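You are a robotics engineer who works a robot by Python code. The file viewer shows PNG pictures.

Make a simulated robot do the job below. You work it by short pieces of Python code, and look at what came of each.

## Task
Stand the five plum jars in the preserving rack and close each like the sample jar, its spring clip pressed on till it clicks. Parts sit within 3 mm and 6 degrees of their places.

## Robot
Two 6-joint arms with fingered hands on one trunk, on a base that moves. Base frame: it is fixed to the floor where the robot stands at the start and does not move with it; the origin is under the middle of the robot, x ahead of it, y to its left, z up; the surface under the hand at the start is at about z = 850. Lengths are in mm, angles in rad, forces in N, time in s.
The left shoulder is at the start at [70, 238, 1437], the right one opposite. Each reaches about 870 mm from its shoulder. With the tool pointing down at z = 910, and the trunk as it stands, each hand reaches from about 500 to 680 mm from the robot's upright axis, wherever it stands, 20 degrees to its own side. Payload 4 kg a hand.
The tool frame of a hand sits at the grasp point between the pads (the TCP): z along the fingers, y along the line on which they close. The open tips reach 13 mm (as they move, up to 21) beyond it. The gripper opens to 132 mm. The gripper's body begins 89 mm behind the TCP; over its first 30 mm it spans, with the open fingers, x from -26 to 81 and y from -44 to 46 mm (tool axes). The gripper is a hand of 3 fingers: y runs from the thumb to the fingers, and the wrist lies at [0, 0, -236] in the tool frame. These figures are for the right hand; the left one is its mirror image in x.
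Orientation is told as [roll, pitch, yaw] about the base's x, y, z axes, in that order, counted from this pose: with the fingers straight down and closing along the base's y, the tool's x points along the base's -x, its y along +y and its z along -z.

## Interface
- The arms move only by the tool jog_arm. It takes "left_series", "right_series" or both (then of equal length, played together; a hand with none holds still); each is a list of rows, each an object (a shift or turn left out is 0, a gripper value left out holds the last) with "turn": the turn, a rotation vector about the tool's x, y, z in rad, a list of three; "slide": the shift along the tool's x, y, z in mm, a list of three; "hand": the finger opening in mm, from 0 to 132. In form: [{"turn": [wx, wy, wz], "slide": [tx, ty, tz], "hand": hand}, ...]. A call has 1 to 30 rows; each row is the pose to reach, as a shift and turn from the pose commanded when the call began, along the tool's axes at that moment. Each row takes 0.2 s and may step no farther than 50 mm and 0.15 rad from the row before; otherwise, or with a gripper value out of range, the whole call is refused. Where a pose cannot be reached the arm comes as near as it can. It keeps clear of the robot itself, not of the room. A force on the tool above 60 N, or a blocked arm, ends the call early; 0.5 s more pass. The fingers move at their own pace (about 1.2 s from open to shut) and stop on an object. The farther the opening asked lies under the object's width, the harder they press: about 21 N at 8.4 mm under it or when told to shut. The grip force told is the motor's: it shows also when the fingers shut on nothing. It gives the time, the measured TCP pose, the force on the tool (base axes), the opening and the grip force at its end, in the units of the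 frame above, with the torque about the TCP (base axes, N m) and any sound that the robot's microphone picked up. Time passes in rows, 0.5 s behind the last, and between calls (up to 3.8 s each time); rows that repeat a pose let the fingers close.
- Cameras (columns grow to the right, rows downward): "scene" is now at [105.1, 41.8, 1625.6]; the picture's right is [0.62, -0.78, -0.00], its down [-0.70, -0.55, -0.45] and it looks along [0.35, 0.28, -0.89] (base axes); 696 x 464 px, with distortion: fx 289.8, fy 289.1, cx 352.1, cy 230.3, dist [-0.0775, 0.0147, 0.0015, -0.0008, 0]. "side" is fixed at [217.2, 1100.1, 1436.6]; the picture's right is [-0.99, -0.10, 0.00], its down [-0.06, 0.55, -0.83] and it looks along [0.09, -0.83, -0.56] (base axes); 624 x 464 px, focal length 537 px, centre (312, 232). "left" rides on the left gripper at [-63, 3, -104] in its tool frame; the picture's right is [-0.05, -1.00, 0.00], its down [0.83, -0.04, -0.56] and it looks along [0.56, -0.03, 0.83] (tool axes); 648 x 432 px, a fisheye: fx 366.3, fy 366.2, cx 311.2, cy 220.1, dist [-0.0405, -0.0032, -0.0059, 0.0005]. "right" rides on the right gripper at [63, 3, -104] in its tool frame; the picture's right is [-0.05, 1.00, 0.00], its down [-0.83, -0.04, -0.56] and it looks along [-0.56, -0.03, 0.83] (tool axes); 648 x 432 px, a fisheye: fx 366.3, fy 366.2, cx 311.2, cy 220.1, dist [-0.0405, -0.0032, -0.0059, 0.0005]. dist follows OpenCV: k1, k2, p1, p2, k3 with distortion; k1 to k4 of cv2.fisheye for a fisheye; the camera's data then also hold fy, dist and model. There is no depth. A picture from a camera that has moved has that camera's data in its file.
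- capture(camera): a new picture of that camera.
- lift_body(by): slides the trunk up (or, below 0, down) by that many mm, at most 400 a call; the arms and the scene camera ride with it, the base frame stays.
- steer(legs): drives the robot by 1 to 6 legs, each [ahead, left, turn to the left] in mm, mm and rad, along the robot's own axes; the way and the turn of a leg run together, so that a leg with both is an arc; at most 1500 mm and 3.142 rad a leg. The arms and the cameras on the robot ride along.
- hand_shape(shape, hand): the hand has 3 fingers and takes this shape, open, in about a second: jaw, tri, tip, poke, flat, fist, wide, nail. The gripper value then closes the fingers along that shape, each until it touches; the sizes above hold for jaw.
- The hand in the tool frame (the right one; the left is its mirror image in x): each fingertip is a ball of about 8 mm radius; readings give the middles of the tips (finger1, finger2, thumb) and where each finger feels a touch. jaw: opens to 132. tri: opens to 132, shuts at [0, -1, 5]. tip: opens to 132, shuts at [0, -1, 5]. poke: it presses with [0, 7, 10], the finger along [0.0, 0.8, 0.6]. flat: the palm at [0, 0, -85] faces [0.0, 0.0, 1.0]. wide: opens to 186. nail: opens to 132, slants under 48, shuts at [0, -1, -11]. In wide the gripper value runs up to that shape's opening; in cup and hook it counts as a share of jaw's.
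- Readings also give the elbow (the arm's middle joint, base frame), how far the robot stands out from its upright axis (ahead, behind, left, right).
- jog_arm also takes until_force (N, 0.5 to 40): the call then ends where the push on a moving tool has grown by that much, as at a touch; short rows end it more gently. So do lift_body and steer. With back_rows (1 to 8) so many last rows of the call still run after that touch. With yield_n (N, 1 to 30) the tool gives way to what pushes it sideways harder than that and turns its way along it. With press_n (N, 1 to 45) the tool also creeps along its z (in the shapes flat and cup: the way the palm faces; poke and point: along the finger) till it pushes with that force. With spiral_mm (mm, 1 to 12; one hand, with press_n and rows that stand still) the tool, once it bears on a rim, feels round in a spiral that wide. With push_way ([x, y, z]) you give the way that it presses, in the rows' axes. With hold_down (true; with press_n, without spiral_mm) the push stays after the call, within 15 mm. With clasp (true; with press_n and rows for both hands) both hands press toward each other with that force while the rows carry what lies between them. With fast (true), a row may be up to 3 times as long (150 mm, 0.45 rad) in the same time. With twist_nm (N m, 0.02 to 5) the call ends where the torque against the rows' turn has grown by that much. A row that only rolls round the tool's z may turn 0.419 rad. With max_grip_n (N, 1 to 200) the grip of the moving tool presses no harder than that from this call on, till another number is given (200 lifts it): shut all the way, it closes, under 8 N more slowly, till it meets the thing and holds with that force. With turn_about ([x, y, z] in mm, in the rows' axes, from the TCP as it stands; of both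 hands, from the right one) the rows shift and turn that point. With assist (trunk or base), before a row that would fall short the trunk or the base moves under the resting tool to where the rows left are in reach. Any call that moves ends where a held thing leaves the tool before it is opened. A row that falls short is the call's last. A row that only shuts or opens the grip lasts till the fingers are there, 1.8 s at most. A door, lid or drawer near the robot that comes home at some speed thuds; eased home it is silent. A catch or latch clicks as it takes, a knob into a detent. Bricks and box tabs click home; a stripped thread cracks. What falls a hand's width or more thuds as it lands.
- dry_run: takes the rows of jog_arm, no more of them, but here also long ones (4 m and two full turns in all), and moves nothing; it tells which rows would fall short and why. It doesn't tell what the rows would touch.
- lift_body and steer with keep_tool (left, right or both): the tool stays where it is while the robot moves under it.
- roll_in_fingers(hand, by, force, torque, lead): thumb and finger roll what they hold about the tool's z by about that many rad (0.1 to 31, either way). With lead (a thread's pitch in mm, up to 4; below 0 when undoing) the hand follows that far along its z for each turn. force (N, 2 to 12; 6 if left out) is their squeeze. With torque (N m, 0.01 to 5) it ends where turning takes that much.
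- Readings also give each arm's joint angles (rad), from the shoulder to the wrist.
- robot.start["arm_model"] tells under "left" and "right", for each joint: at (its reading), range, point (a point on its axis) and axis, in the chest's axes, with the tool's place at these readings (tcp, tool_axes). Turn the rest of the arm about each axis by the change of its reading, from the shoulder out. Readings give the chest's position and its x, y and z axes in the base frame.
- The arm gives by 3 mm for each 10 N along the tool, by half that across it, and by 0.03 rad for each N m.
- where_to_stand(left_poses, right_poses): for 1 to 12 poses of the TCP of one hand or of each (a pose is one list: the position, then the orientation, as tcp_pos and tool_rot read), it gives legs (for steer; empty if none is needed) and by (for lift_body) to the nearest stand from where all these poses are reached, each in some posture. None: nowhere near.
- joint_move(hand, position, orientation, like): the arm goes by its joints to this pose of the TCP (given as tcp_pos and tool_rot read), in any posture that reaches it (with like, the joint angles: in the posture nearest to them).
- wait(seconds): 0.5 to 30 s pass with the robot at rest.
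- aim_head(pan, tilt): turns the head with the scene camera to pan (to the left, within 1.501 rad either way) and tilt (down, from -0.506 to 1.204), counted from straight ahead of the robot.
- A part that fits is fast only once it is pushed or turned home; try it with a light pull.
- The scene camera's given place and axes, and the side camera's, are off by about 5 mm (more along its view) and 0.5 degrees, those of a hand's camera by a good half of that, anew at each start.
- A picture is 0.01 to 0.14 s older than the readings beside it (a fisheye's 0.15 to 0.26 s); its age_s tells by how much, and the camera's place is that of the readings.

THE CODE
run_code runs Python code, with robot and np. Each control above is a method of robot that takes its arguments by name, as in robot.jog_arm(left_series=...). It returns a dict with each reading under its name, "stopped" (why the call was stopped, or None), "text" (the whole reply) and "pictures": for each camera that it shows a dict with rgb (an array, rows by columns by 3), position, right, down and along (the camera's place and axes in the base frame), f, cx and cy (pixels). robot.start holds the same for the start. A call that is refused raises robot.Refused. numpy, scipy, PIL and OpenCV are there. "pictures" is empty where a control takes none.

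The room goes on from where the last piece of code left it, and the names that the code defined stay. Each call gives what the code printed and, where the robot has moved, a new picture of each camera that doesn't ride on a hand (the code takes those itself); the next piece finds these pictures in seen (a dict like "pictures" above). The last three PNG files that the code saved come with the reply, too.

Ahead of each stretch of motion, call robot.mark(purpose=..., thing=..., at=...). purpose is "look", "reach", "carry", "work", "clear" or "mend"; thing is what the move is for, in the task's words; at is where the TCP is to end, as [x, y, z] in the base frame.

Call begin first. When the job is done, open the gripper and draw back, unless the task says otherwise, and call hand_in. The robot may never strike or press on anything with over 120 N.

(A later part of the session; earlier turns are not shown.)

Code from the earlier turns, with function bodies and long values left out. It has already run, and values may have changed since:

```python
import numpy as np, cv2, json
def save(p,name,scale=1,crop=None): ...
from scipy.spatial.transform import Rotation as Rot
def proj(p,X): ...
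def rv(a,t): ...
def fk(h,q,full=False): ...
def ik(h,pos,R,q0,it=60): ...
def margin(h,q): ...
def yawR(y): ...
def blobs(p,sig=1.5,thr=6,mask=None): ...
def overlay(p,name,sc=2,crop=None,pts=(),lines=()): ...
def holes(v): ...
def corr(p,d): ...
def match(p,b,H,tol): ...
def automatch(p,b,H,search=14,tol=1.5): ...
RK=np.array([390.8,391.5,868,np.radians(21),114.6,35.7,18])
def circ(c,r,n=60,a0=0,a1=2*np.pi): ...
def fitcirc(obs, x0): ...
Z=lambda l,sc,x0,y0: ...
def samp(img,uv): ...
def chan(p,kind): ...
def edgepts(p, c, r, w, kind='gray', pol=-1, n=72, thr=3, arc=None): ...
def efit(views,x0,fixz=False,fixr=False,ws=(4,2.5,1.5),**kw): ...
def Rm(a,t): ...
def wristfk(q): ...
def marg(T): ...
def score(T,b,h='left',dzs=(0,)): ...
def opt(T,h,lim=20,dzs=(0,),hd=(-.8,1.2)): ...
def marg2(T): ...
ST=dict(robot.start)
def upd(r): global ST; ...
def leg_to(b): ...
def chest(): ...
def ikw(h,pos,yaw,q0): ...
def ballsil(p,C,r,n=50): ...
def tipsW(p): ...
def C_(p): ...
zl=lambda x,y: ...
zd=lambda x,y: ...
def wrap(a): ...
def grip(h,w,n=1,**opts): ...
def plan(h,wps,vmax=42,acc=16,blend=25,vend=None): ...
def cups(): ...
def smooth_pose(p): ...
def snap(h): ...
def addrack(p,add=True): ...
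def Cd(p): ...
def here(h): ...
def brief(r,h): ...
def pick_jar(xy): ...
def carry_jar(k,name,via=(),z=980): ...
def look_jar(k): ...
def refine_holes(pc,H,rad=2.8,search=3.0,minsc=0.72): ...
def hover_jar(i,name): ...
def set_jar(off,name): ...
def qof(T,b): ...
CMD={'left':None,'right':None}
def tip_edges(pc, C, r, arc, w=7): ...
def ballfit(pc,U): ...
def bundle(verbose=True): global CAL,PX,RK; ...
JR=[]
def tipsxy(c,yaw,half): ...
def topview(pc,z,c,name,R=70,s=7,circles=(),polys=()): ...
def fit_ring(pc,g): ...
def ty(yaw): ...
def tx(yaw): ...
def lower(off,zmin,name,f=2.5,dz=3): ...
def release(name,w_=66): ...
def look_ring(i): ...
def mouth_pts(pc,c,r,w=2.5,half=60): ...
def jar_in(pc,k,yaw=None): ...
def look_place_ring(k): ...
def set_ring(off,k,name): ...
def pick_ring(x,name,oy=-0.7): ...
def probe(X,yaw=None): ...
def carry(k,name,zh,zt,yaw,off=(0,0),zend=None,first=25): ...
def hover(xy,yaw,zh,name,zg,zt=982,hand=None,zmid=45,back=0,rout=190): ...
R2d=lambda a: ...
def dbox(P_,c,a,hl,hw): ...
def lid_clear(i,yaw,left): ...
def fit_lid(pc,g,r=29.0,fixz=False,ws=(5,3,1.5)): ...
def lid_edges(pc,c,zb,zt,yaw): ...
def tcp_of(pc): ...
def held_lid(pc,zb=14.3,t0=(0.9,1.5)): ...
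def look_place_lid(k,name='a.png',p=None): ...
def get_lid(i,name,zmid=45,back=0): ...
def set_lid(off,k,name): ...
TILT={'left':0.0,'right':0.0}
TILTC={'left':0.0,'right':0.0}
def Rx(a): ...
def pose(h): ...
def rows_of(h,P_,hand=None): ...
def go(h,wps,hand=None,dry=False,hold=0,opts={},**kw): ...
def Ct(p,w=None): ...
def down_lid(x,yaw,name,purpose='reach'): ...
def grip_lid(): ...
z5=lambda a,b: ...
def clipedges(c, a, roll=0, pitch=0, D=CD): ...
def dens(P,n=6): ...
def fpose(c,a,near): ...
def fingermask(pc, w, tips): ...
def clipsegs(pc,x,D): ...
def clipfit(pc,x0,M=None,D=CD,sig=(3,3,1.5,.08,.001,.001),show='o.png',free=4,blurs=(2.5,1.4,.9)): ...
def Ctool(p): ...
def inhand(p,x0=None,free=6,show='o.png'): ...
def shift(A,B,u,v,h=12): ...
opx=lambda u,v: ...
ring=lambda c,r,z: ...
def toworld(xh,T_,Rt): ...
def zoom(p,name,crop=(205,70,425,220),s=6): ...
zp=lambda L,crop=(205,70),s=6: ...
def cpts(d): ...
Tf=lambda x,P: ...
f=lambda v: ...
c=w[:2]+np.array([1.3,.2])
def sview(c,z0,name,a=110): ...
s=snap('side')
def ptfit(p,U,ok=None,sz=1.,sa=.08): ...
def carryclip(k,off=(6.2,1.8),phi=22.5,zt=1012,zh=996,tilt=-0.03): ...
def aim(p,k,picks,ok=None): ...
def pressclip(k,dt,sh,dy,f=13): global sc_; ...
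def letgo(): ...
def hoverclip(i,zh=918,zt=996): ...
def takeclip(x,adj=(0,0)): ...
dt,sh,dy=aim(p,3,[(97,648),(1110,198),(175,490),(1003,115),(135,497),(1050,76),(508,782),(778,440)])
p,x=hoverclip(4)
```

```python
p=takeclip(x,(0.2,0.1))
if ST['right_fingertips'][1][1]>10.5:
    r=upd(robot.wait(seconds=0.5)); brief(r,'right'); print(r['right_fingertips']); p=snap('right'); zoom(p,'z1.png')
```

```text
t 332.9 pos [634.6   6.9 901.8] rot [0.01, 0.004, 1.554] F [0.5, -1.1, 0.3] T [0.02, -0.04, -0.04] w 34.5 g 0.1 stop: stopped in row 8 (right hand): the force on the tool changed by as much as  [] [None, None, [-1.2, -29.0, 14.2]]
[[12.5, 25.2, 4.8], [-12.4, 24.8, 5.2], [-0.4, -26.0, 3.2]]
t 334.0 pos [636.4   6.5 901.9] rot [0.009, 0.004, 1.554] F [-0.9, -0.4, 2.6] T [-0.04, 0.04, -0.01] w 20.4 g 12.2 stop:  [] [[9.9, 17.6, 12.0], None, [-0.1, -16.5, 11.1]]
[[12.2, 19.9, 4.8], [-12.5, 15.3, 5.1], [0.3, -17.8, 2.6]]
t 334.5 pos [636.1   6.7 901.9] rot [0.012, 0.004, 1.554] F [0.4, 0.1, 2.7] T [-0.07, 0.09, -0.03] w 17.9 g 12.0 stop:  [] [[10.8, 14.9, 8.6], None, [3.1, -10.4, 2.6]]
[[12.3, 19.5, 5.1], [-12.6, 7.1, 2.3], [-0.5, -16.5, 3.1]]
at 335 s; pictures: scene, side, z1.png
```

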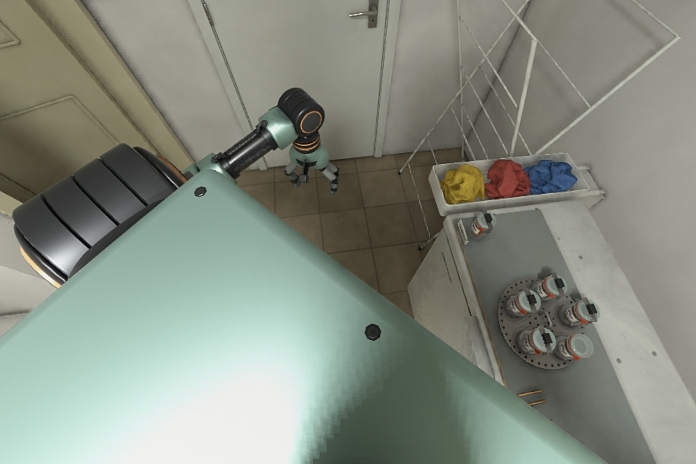

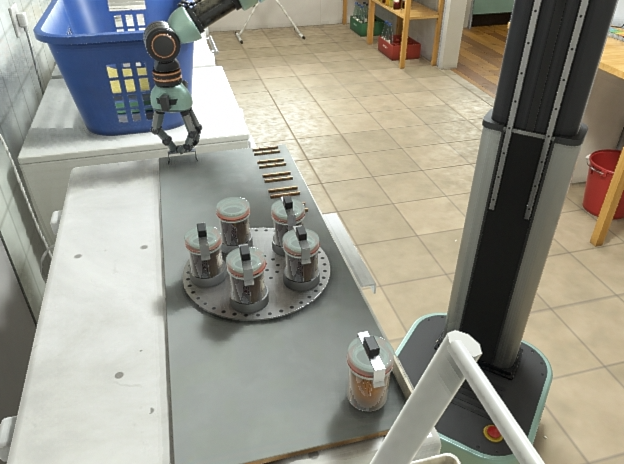

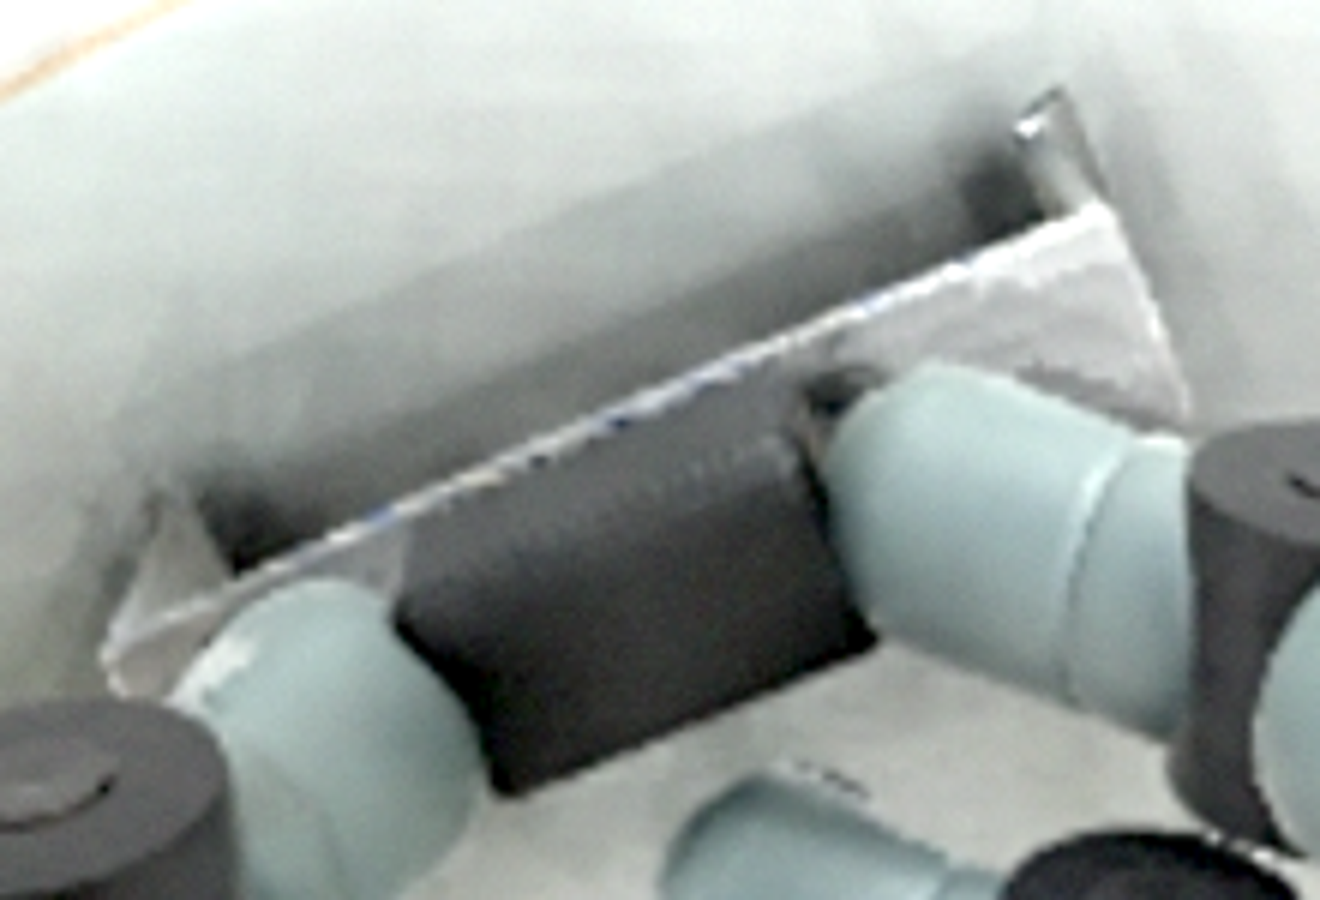

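```python
xh=ptfit(p,zp([(101,652),(1115,205),(188,495),(1015,132),(145,498),(1063,88),(503,800),(790,450)]),sz=3)
Rc=Rot.from_euler('xyz',[xh[4],xh[5],xh[3]]).as_matrix(); tz=((p['tips']@(yawR(0)@Rx(TILTC['right'])).T-xh[:3])@Rc)[[0,2],2]
if tz.max()<12.2:
    p=carryclip(4,off=(xh[:2]@tx(0),1.8),phi=np.degrees(xh[3])-89.6,zt=1010,zh=998,tilt=-0.025); save(p,'r0.png',2)
```

```text
band tx,ty [6.98 1.83] z -14.0 phi,roll,pitch [22.04  0.17  0.32] knee [6.99 1.69] res 0.6246137453115175
   tips in clip frame [[18.4, -1.7, 9.3], [-19.8, -0.0, 10.6]]
t 338.7 pos [438.6 322.8 997.2] rot [0.027, 0.0, -0.041] F [0.7, 0.8, -0.2] T [0.01, -0.01, -0.01] w 16.4 g 10.8 stop:  [] [[9.2, 13.5, 4.4], None, [1.5, -9.3, 4.0]]
   miss [-2.64  0.3  -0.8 ]
[[12.3, 19.5, 5.1], [-11.9, 5.5, 2.2], [-0.1, -14.2, 3.6]]
holes 13 pose fix [-0.03  0.79 -2.41] [0.02 0.01 0.05]
at 339 s; pictures: scene, side, z1.png, r0.png
```

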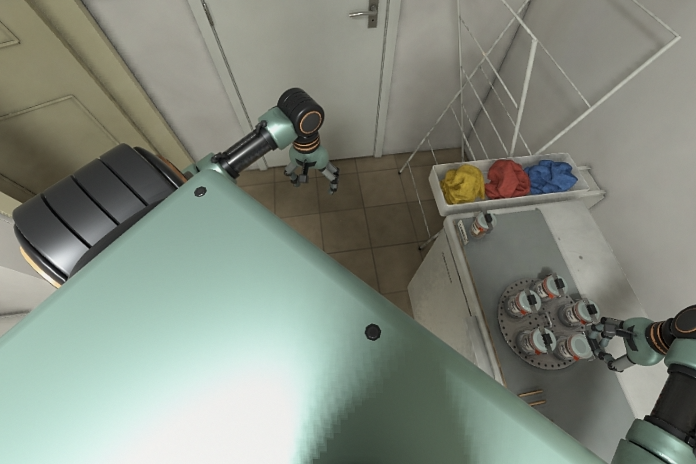

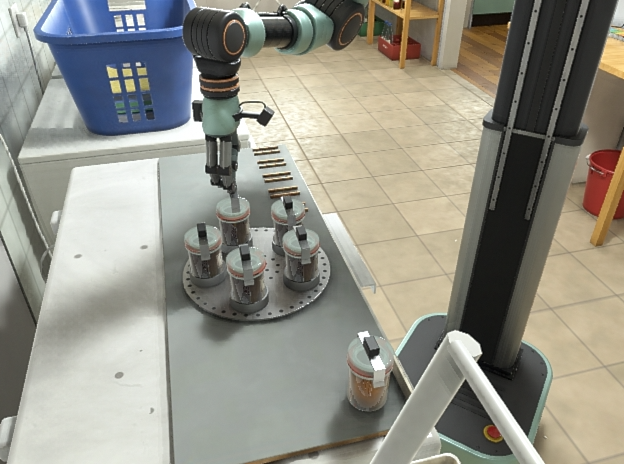

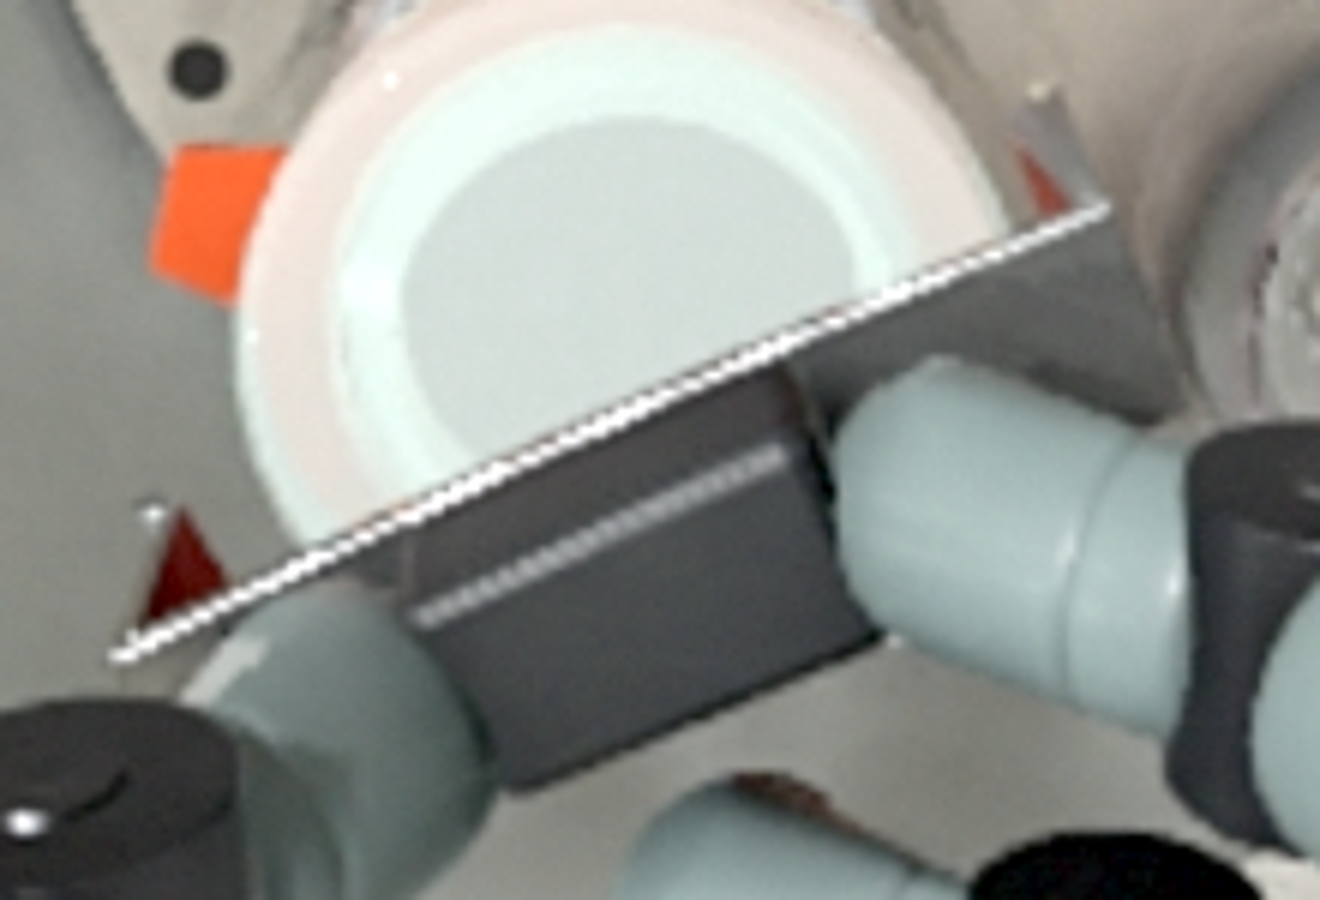

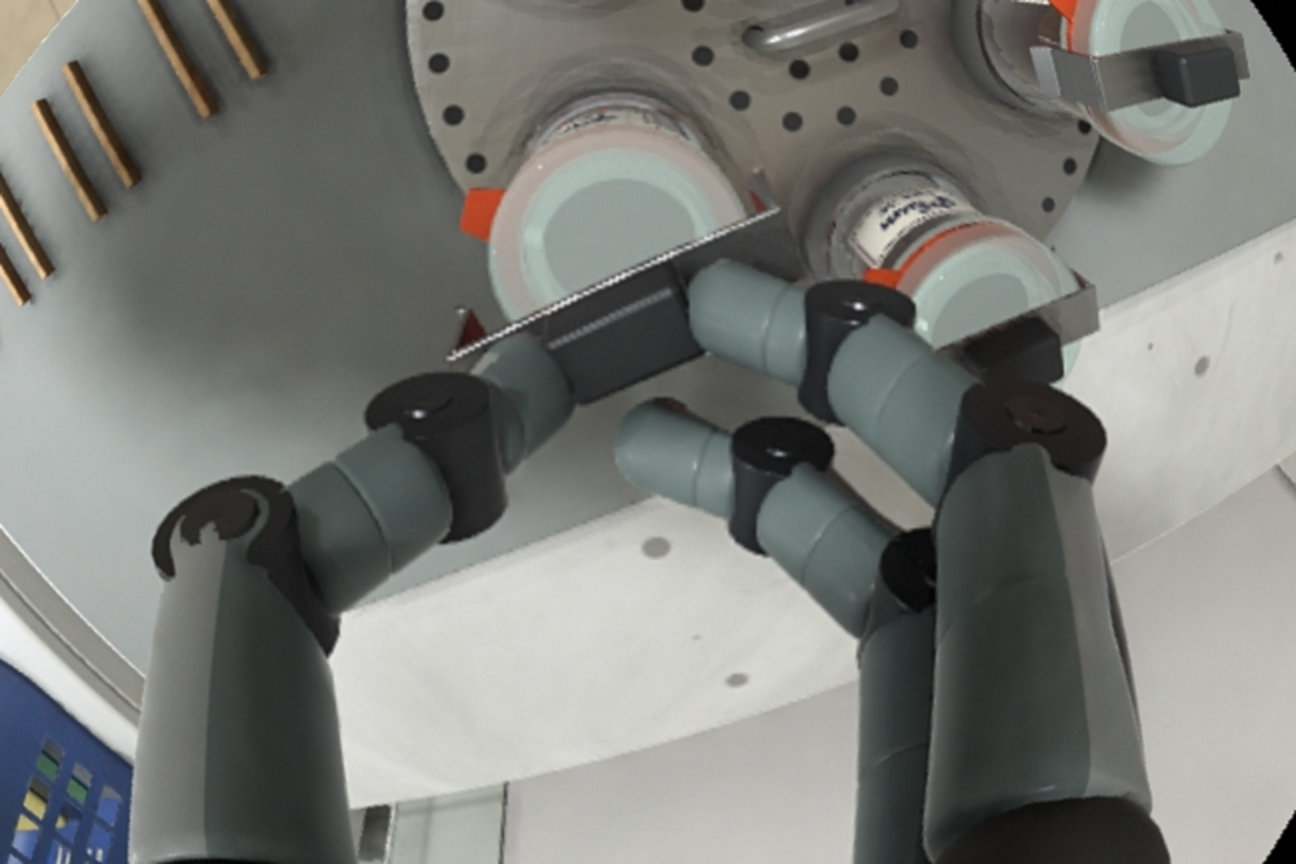

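```python
dt,sh,dy=aim(p,4,[(108,659),(1115,205),(182,505),(1010,122),(143,508),(1053,88),(515,797),(785,450)])
```

```text
tcp by rack [438.61 322.14 999.85] [ 0.03  0.   -0.04] cmd [440.58 322.58 997.8   -0.04]
band tx,ty [6.73 2.08] z -14.4 phi,roll,pitch [22.61  0.27  0.52] knee [6.75 1.86] res 1.5495124706340135
   tips in clip frame [[18.2, -1.6, 10.0], [-17.7, -0.0, 10.3]]
band [431.97 324.55 985.41] [110.22   0.2    0.32] knees [431.94 324.41 963.89] lid [434.78 324.82 944.    17.68] (46, 50) LPOS [433.81 324.76] jar [434.34 324.6 ]
dtilt -0.006 shift [2.35 0.09] dyaw -0.2
at 339 s; pictures: none, as the robot has not moved
```

```python
p,r=pressclip(4,dt,(1.7,0.0),0)
```

```text
t 341.8 pos [440.7 324.3 968.9] rot [0.032, -0.005, -0.038] F [0.2, 0.0, 2.2] T [-0.06, -0.02, 0.01] w 15.5 g 9.4 stop: stopped in row 13 (right hand): the force on the tool changed by as much as ['heard: snap'] [[9.0, 13.8, 6.0], None, [1.7, -11.0, 6.0]]
[[11.5, 19.4, 5.8], [-11.7, 6.7, 1.8], [-0.2, -16.1, 4.2]]
holes 13 pose fix [ 0.35 -0.01  1.39] [ 0.04 -0.16 -0.07]
tcp by rack [441.91 323.38 967.9 ]
at 342 s; pictures: scene, side, z1.png, b.png
```

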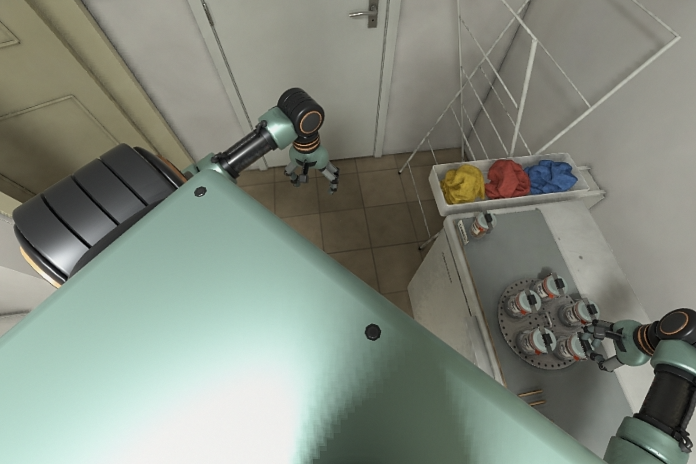

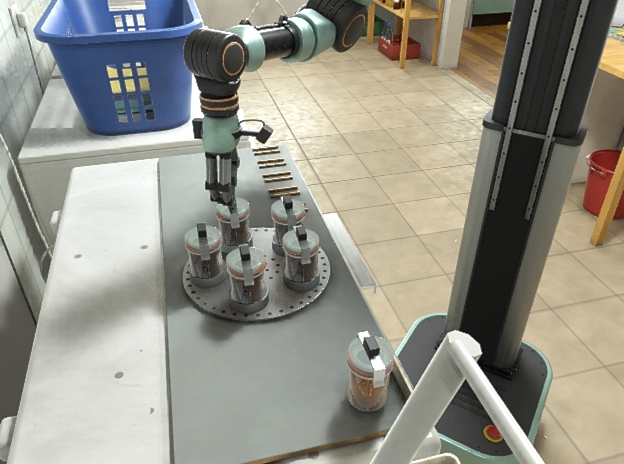

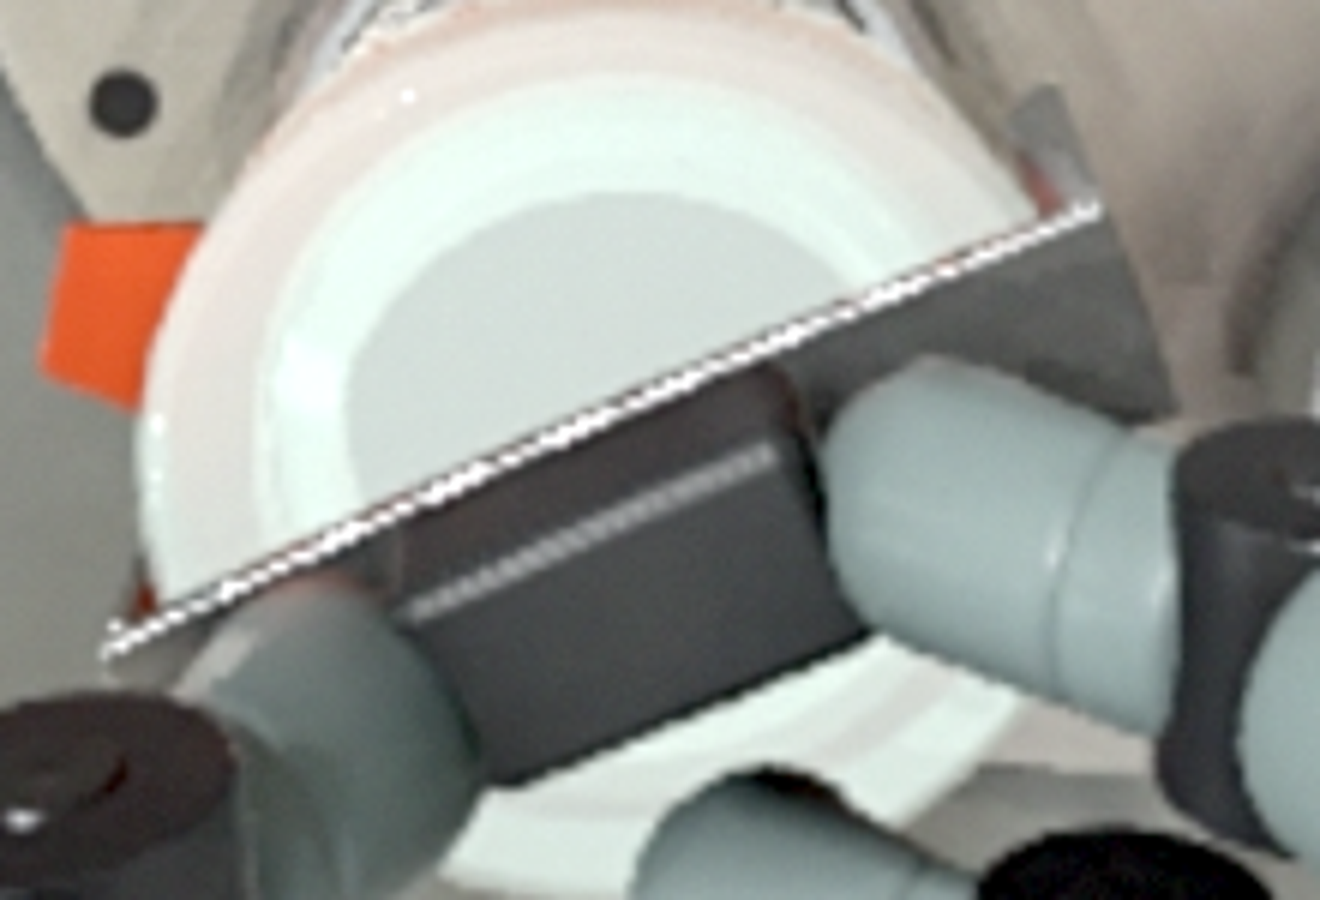

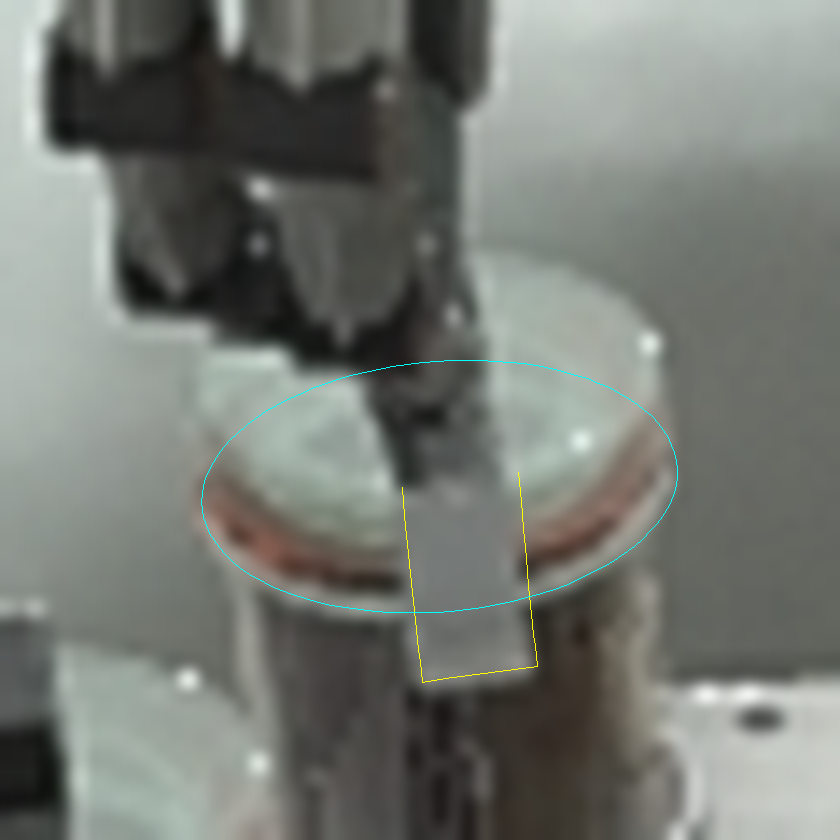

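```python
w=here('right'); TILT['right']=0; E_=[330,250,1085,0.8]
W=[[w[0],w[1],1025,w[3]],E_]; kw=dict(vmax=40,acc=10,vend=6,blend=30,hold=1)
go('right',W,dry=True,**kw)
robot.mark(purpose='clear',thing='spring clip',at=E_[:3])
r=upd(robot.jog_arm(right_series=[{'slide':[0,0,-1.2]},{'slide':[0,0,-1.2],'hand':36}],max_grip_n=200)); brief(r,'right'); CMD['right']=None
r=go('right',W,hand=100,**kw)
p=snap('right'); save(p,'r0.png',2); s=snap('side'); save(s,'s0.png',6,(170,180,410,425)); c=snap('scene'); save(c,'c0.png',7,(460,195,630,385))
```

```text
14 right hand would fall short: row 10, 11, 12, 13, 14 (row 10: joint 5 at its end (1 is at the shoulder); short by 11.0 mm and 0.052 rad; the last pose is in reach with the trunk moved by -150.0 mm; with assist the robot looks for a place from which the rows are in reach)
right fingertips at the last pose, as now bent (base frame): [[309.0, 252.0, 1077.0], [334.0, 261.0, 1081.0], [342.0, 236.0, 1079.0]]
Traceback (most recent call last):
  File "code130", line 3, in <module>
    go('right',W,dry=True,**kw)
    ~~^^^^^^^^^^^^^^^^^^^^^^^^^
  File "code78", line 21, in go
    if 'every row is in reach' not in t: print(len(rows),r['text']); raise RuntimeError('reach')
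                                                                     ^^^^^^^^^^^^^^^^^^^^^^^^^^^
RuntimeError: reach
at 342 s; pictures: scene, side
```

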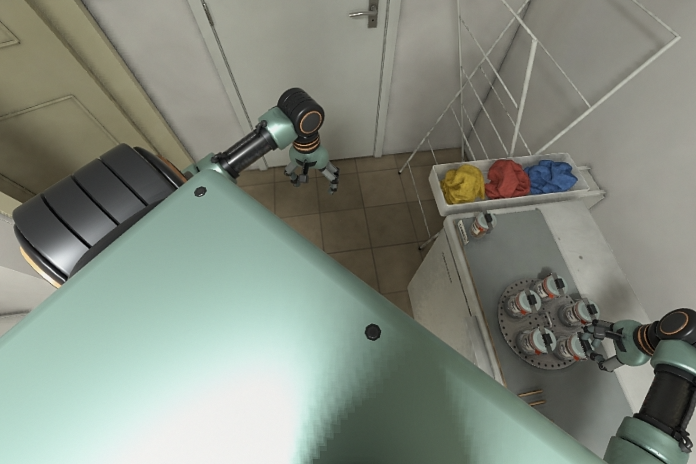

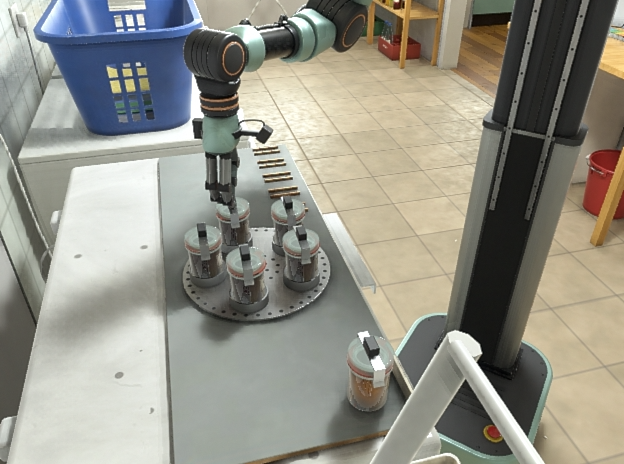

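```python
for E_ in ([330,230,1050,0.8],[340,210,1045,0.9],[340,200,1035,0.9],[360,200,1050,0.9]):
    try: go('right',[[w[0],w[1],1020,w[3]],E_],dry=True,**kw); print(E_,'ok')
    except RuntimeError: print(E_,'short')
```

```text
[330, 230, 1050, 0.8] ok
[340, 210, 1045, 0.9] ok
[340, 200, 1035, 0.9] ok
[360, 200, 1050, 0.9] ok
at 342 s; pictures: scene, side
```

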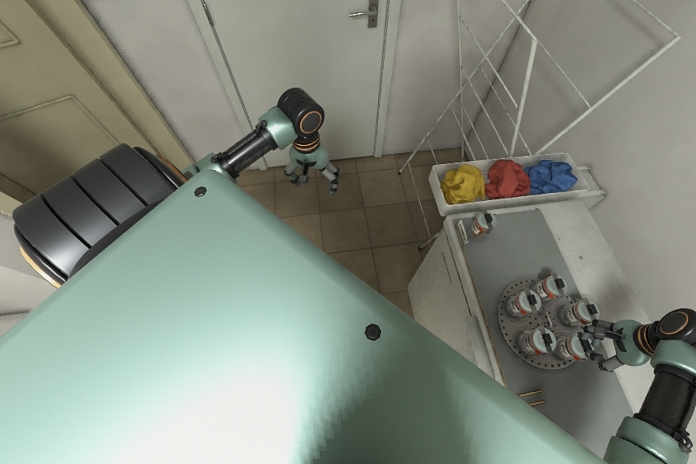

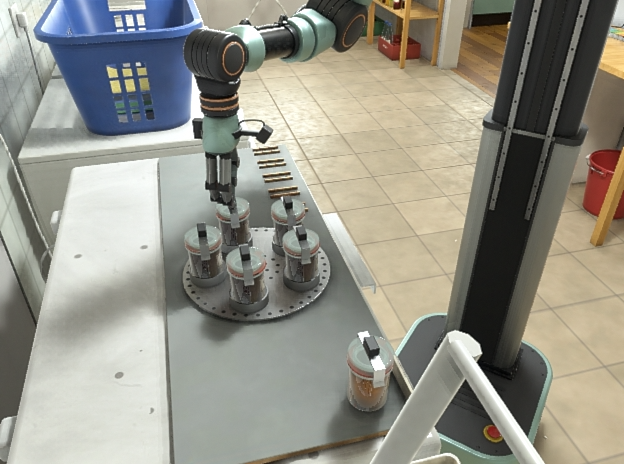

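```python
E_=[340,215,1048,1.0]; W=[[w[0],w[1],1020,w[3]],E_]
go('right',W,dry=True,**kw)
robot.mark(purpose='clear',thing='spring clip',at=E_[:3])
r=upd(robot.jog_arm(right_series=[{'slide':[0,0,-1.2]},{'slide':[0,0,-1.2],'hand':36}],max_grip_n=200)); brief(r,'right'); CMD['right']=None
assert r['right_gripper_width']>26
r=go('right',W,hand=lambda i,q:36 if q[2]<995 else 110,**kw)
p=snap('right'); save(p,'r0.png',2); s=snap('side'); save(s,'s0.png',5,(170,180,410,425)); c=snap('scene'); save(c,'c0.png',6,(440,195,630,385))
```

```text
t 343.5 pos [439.8 322.8 968.2] rot [0.032, -0.003, -0.04] F [0.3, 0.5, 0.8] T [0.01, 0.02, -0.04] w 37.8 g 0.0 stop:  [] 
t 347.4 pos [ 342.8  214.9 1047.8] rot [0.001, -0.007, 0.996] F [-0.2, -0.1, 0.7] T [-0.01, -0.01, 0.03] w 109.6 g 0.2 stop:  [] 
   miss [ 2.8 -0.1 -0.2]
at 347 s; pictures: scene, side, r0.png, s0.png, c0.png
```

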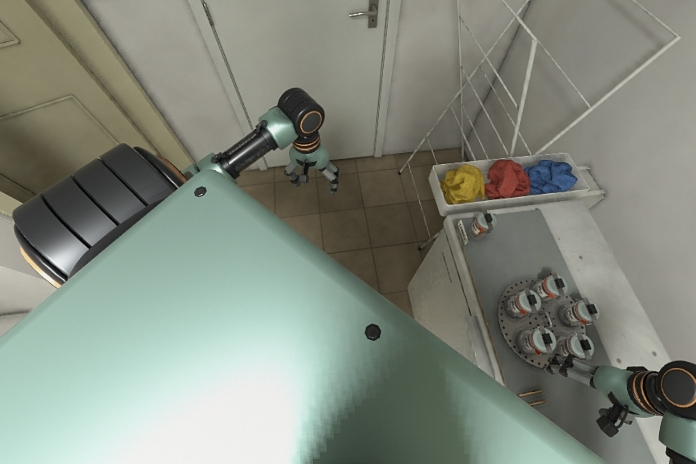

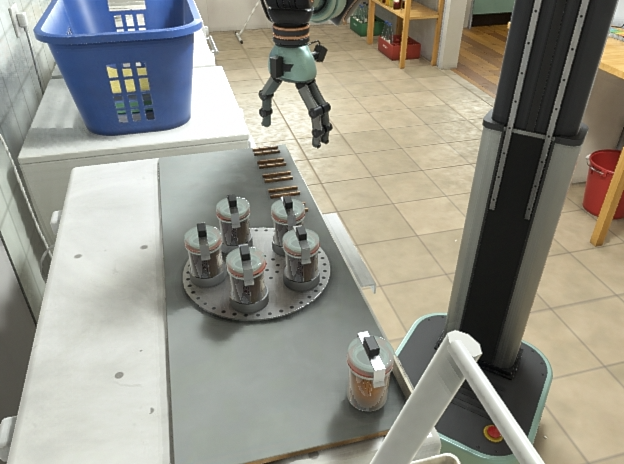

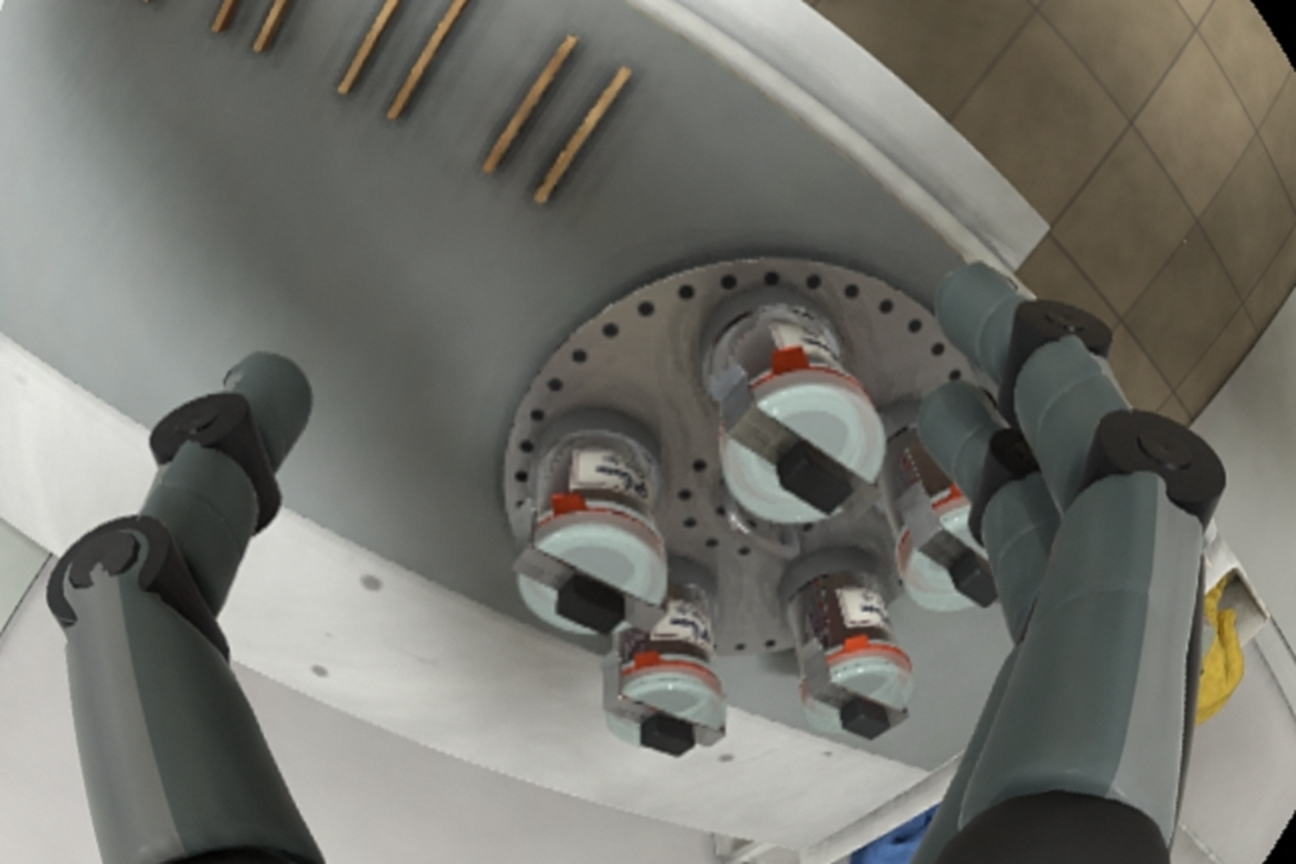

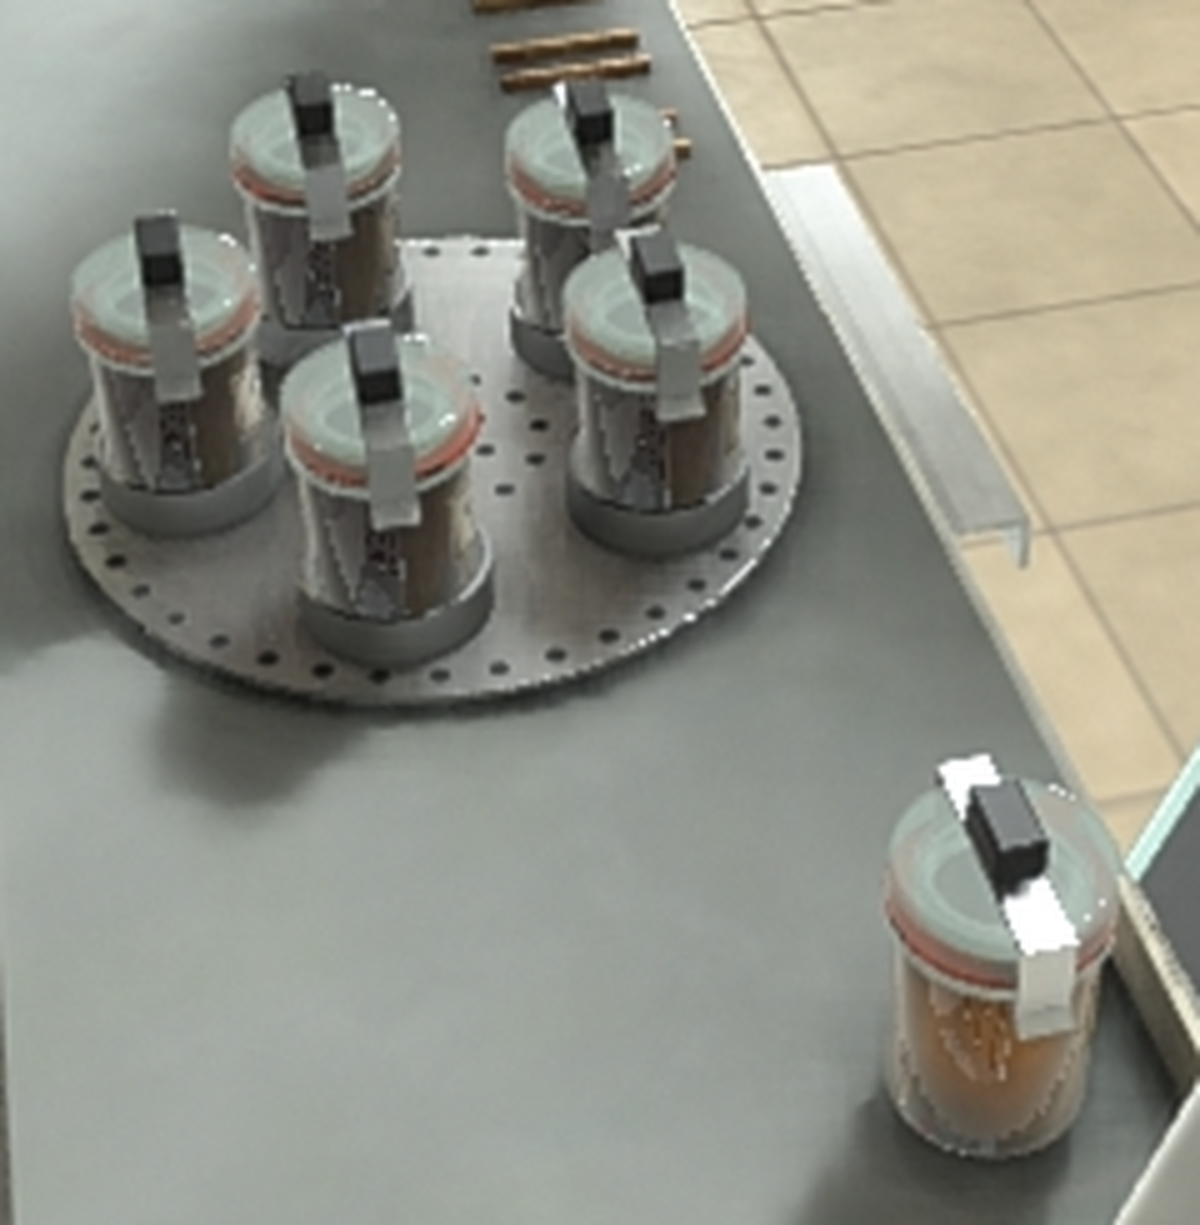

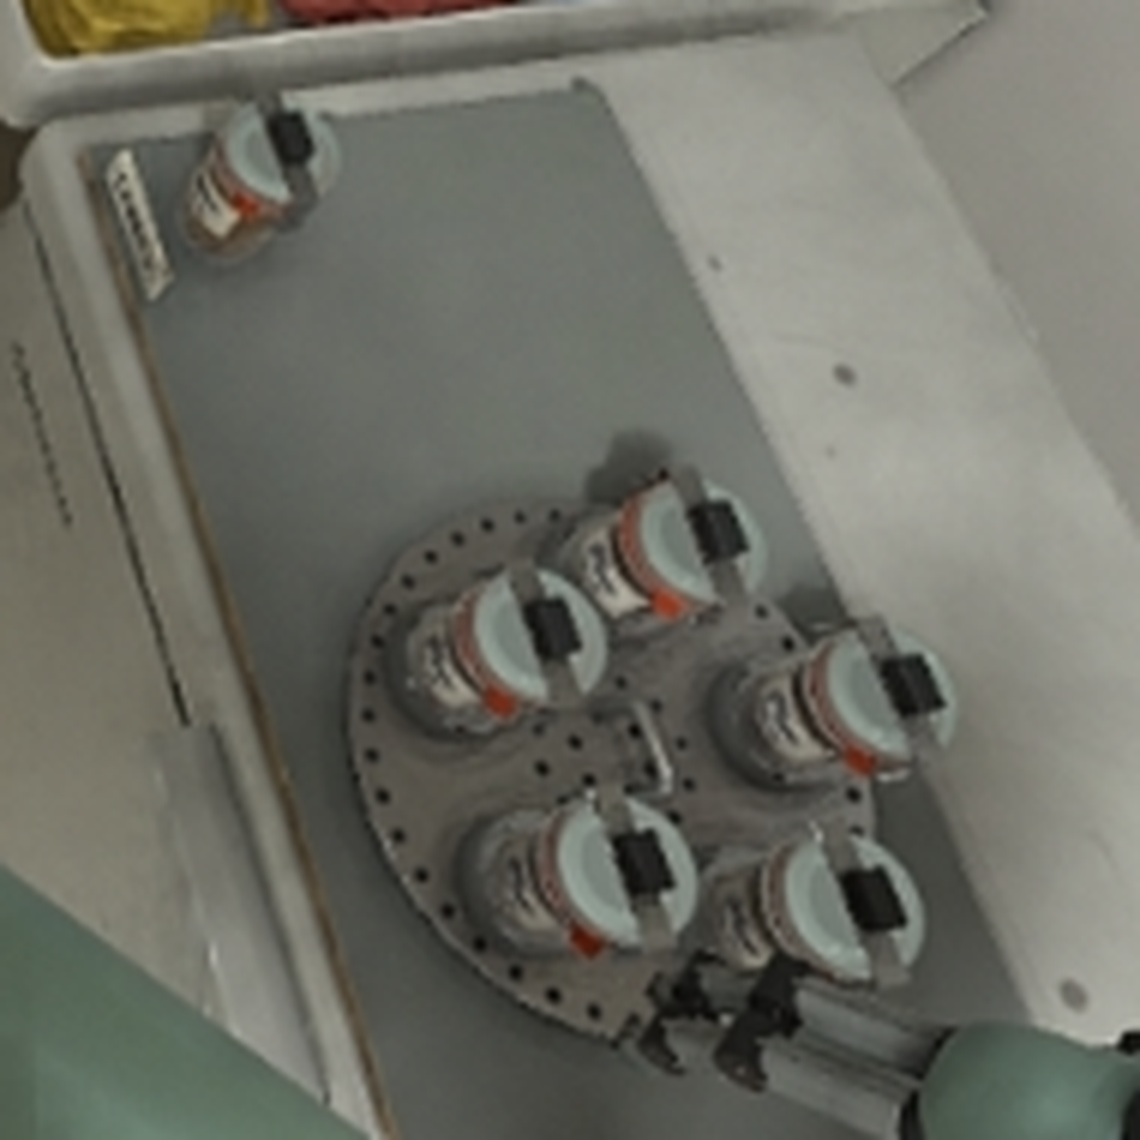

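```python
addrack(p,False); pd=Cd(p); sc_=C_(s)
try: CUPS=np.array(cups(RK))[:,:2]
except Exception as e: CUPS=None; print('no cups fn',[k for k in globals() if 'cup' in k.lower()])
print(RK,CUPS)
def lines(pc,leg):
    L=[]
    for k in range(5):
        E=clipedges([*JR[k][:2],952.8],np.radians(110)); L+=[proj(pc,dens(E[0])),proj(pc,ring(JR[k],29.2,950)),proj(pc,dens(E[leg])),proj(pc,dens(E[1])),proj(pc,ring(JR[k],.01,950)),proj(pc,ring(JR[k],.01,950))]
    return L
overlay(pd,'o.png',5,(245,150,510,390),lines=lines(pd,4)); overlay(sc_,'o2.png',9,(178,188,328,305),lines=lines(sc_,3))
if CUPS is not None: print([np.round(np.linalg.norm(CUPS-JR[k][:2],axis=1).min(),1) for k in range(5)])
```

```text
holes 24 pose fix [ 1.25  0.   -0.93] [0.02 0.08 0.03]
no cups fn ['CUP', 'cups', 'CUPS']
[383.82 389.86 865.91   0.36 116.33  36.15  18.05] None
at 347 s; pictures: o.png, o2.png
```

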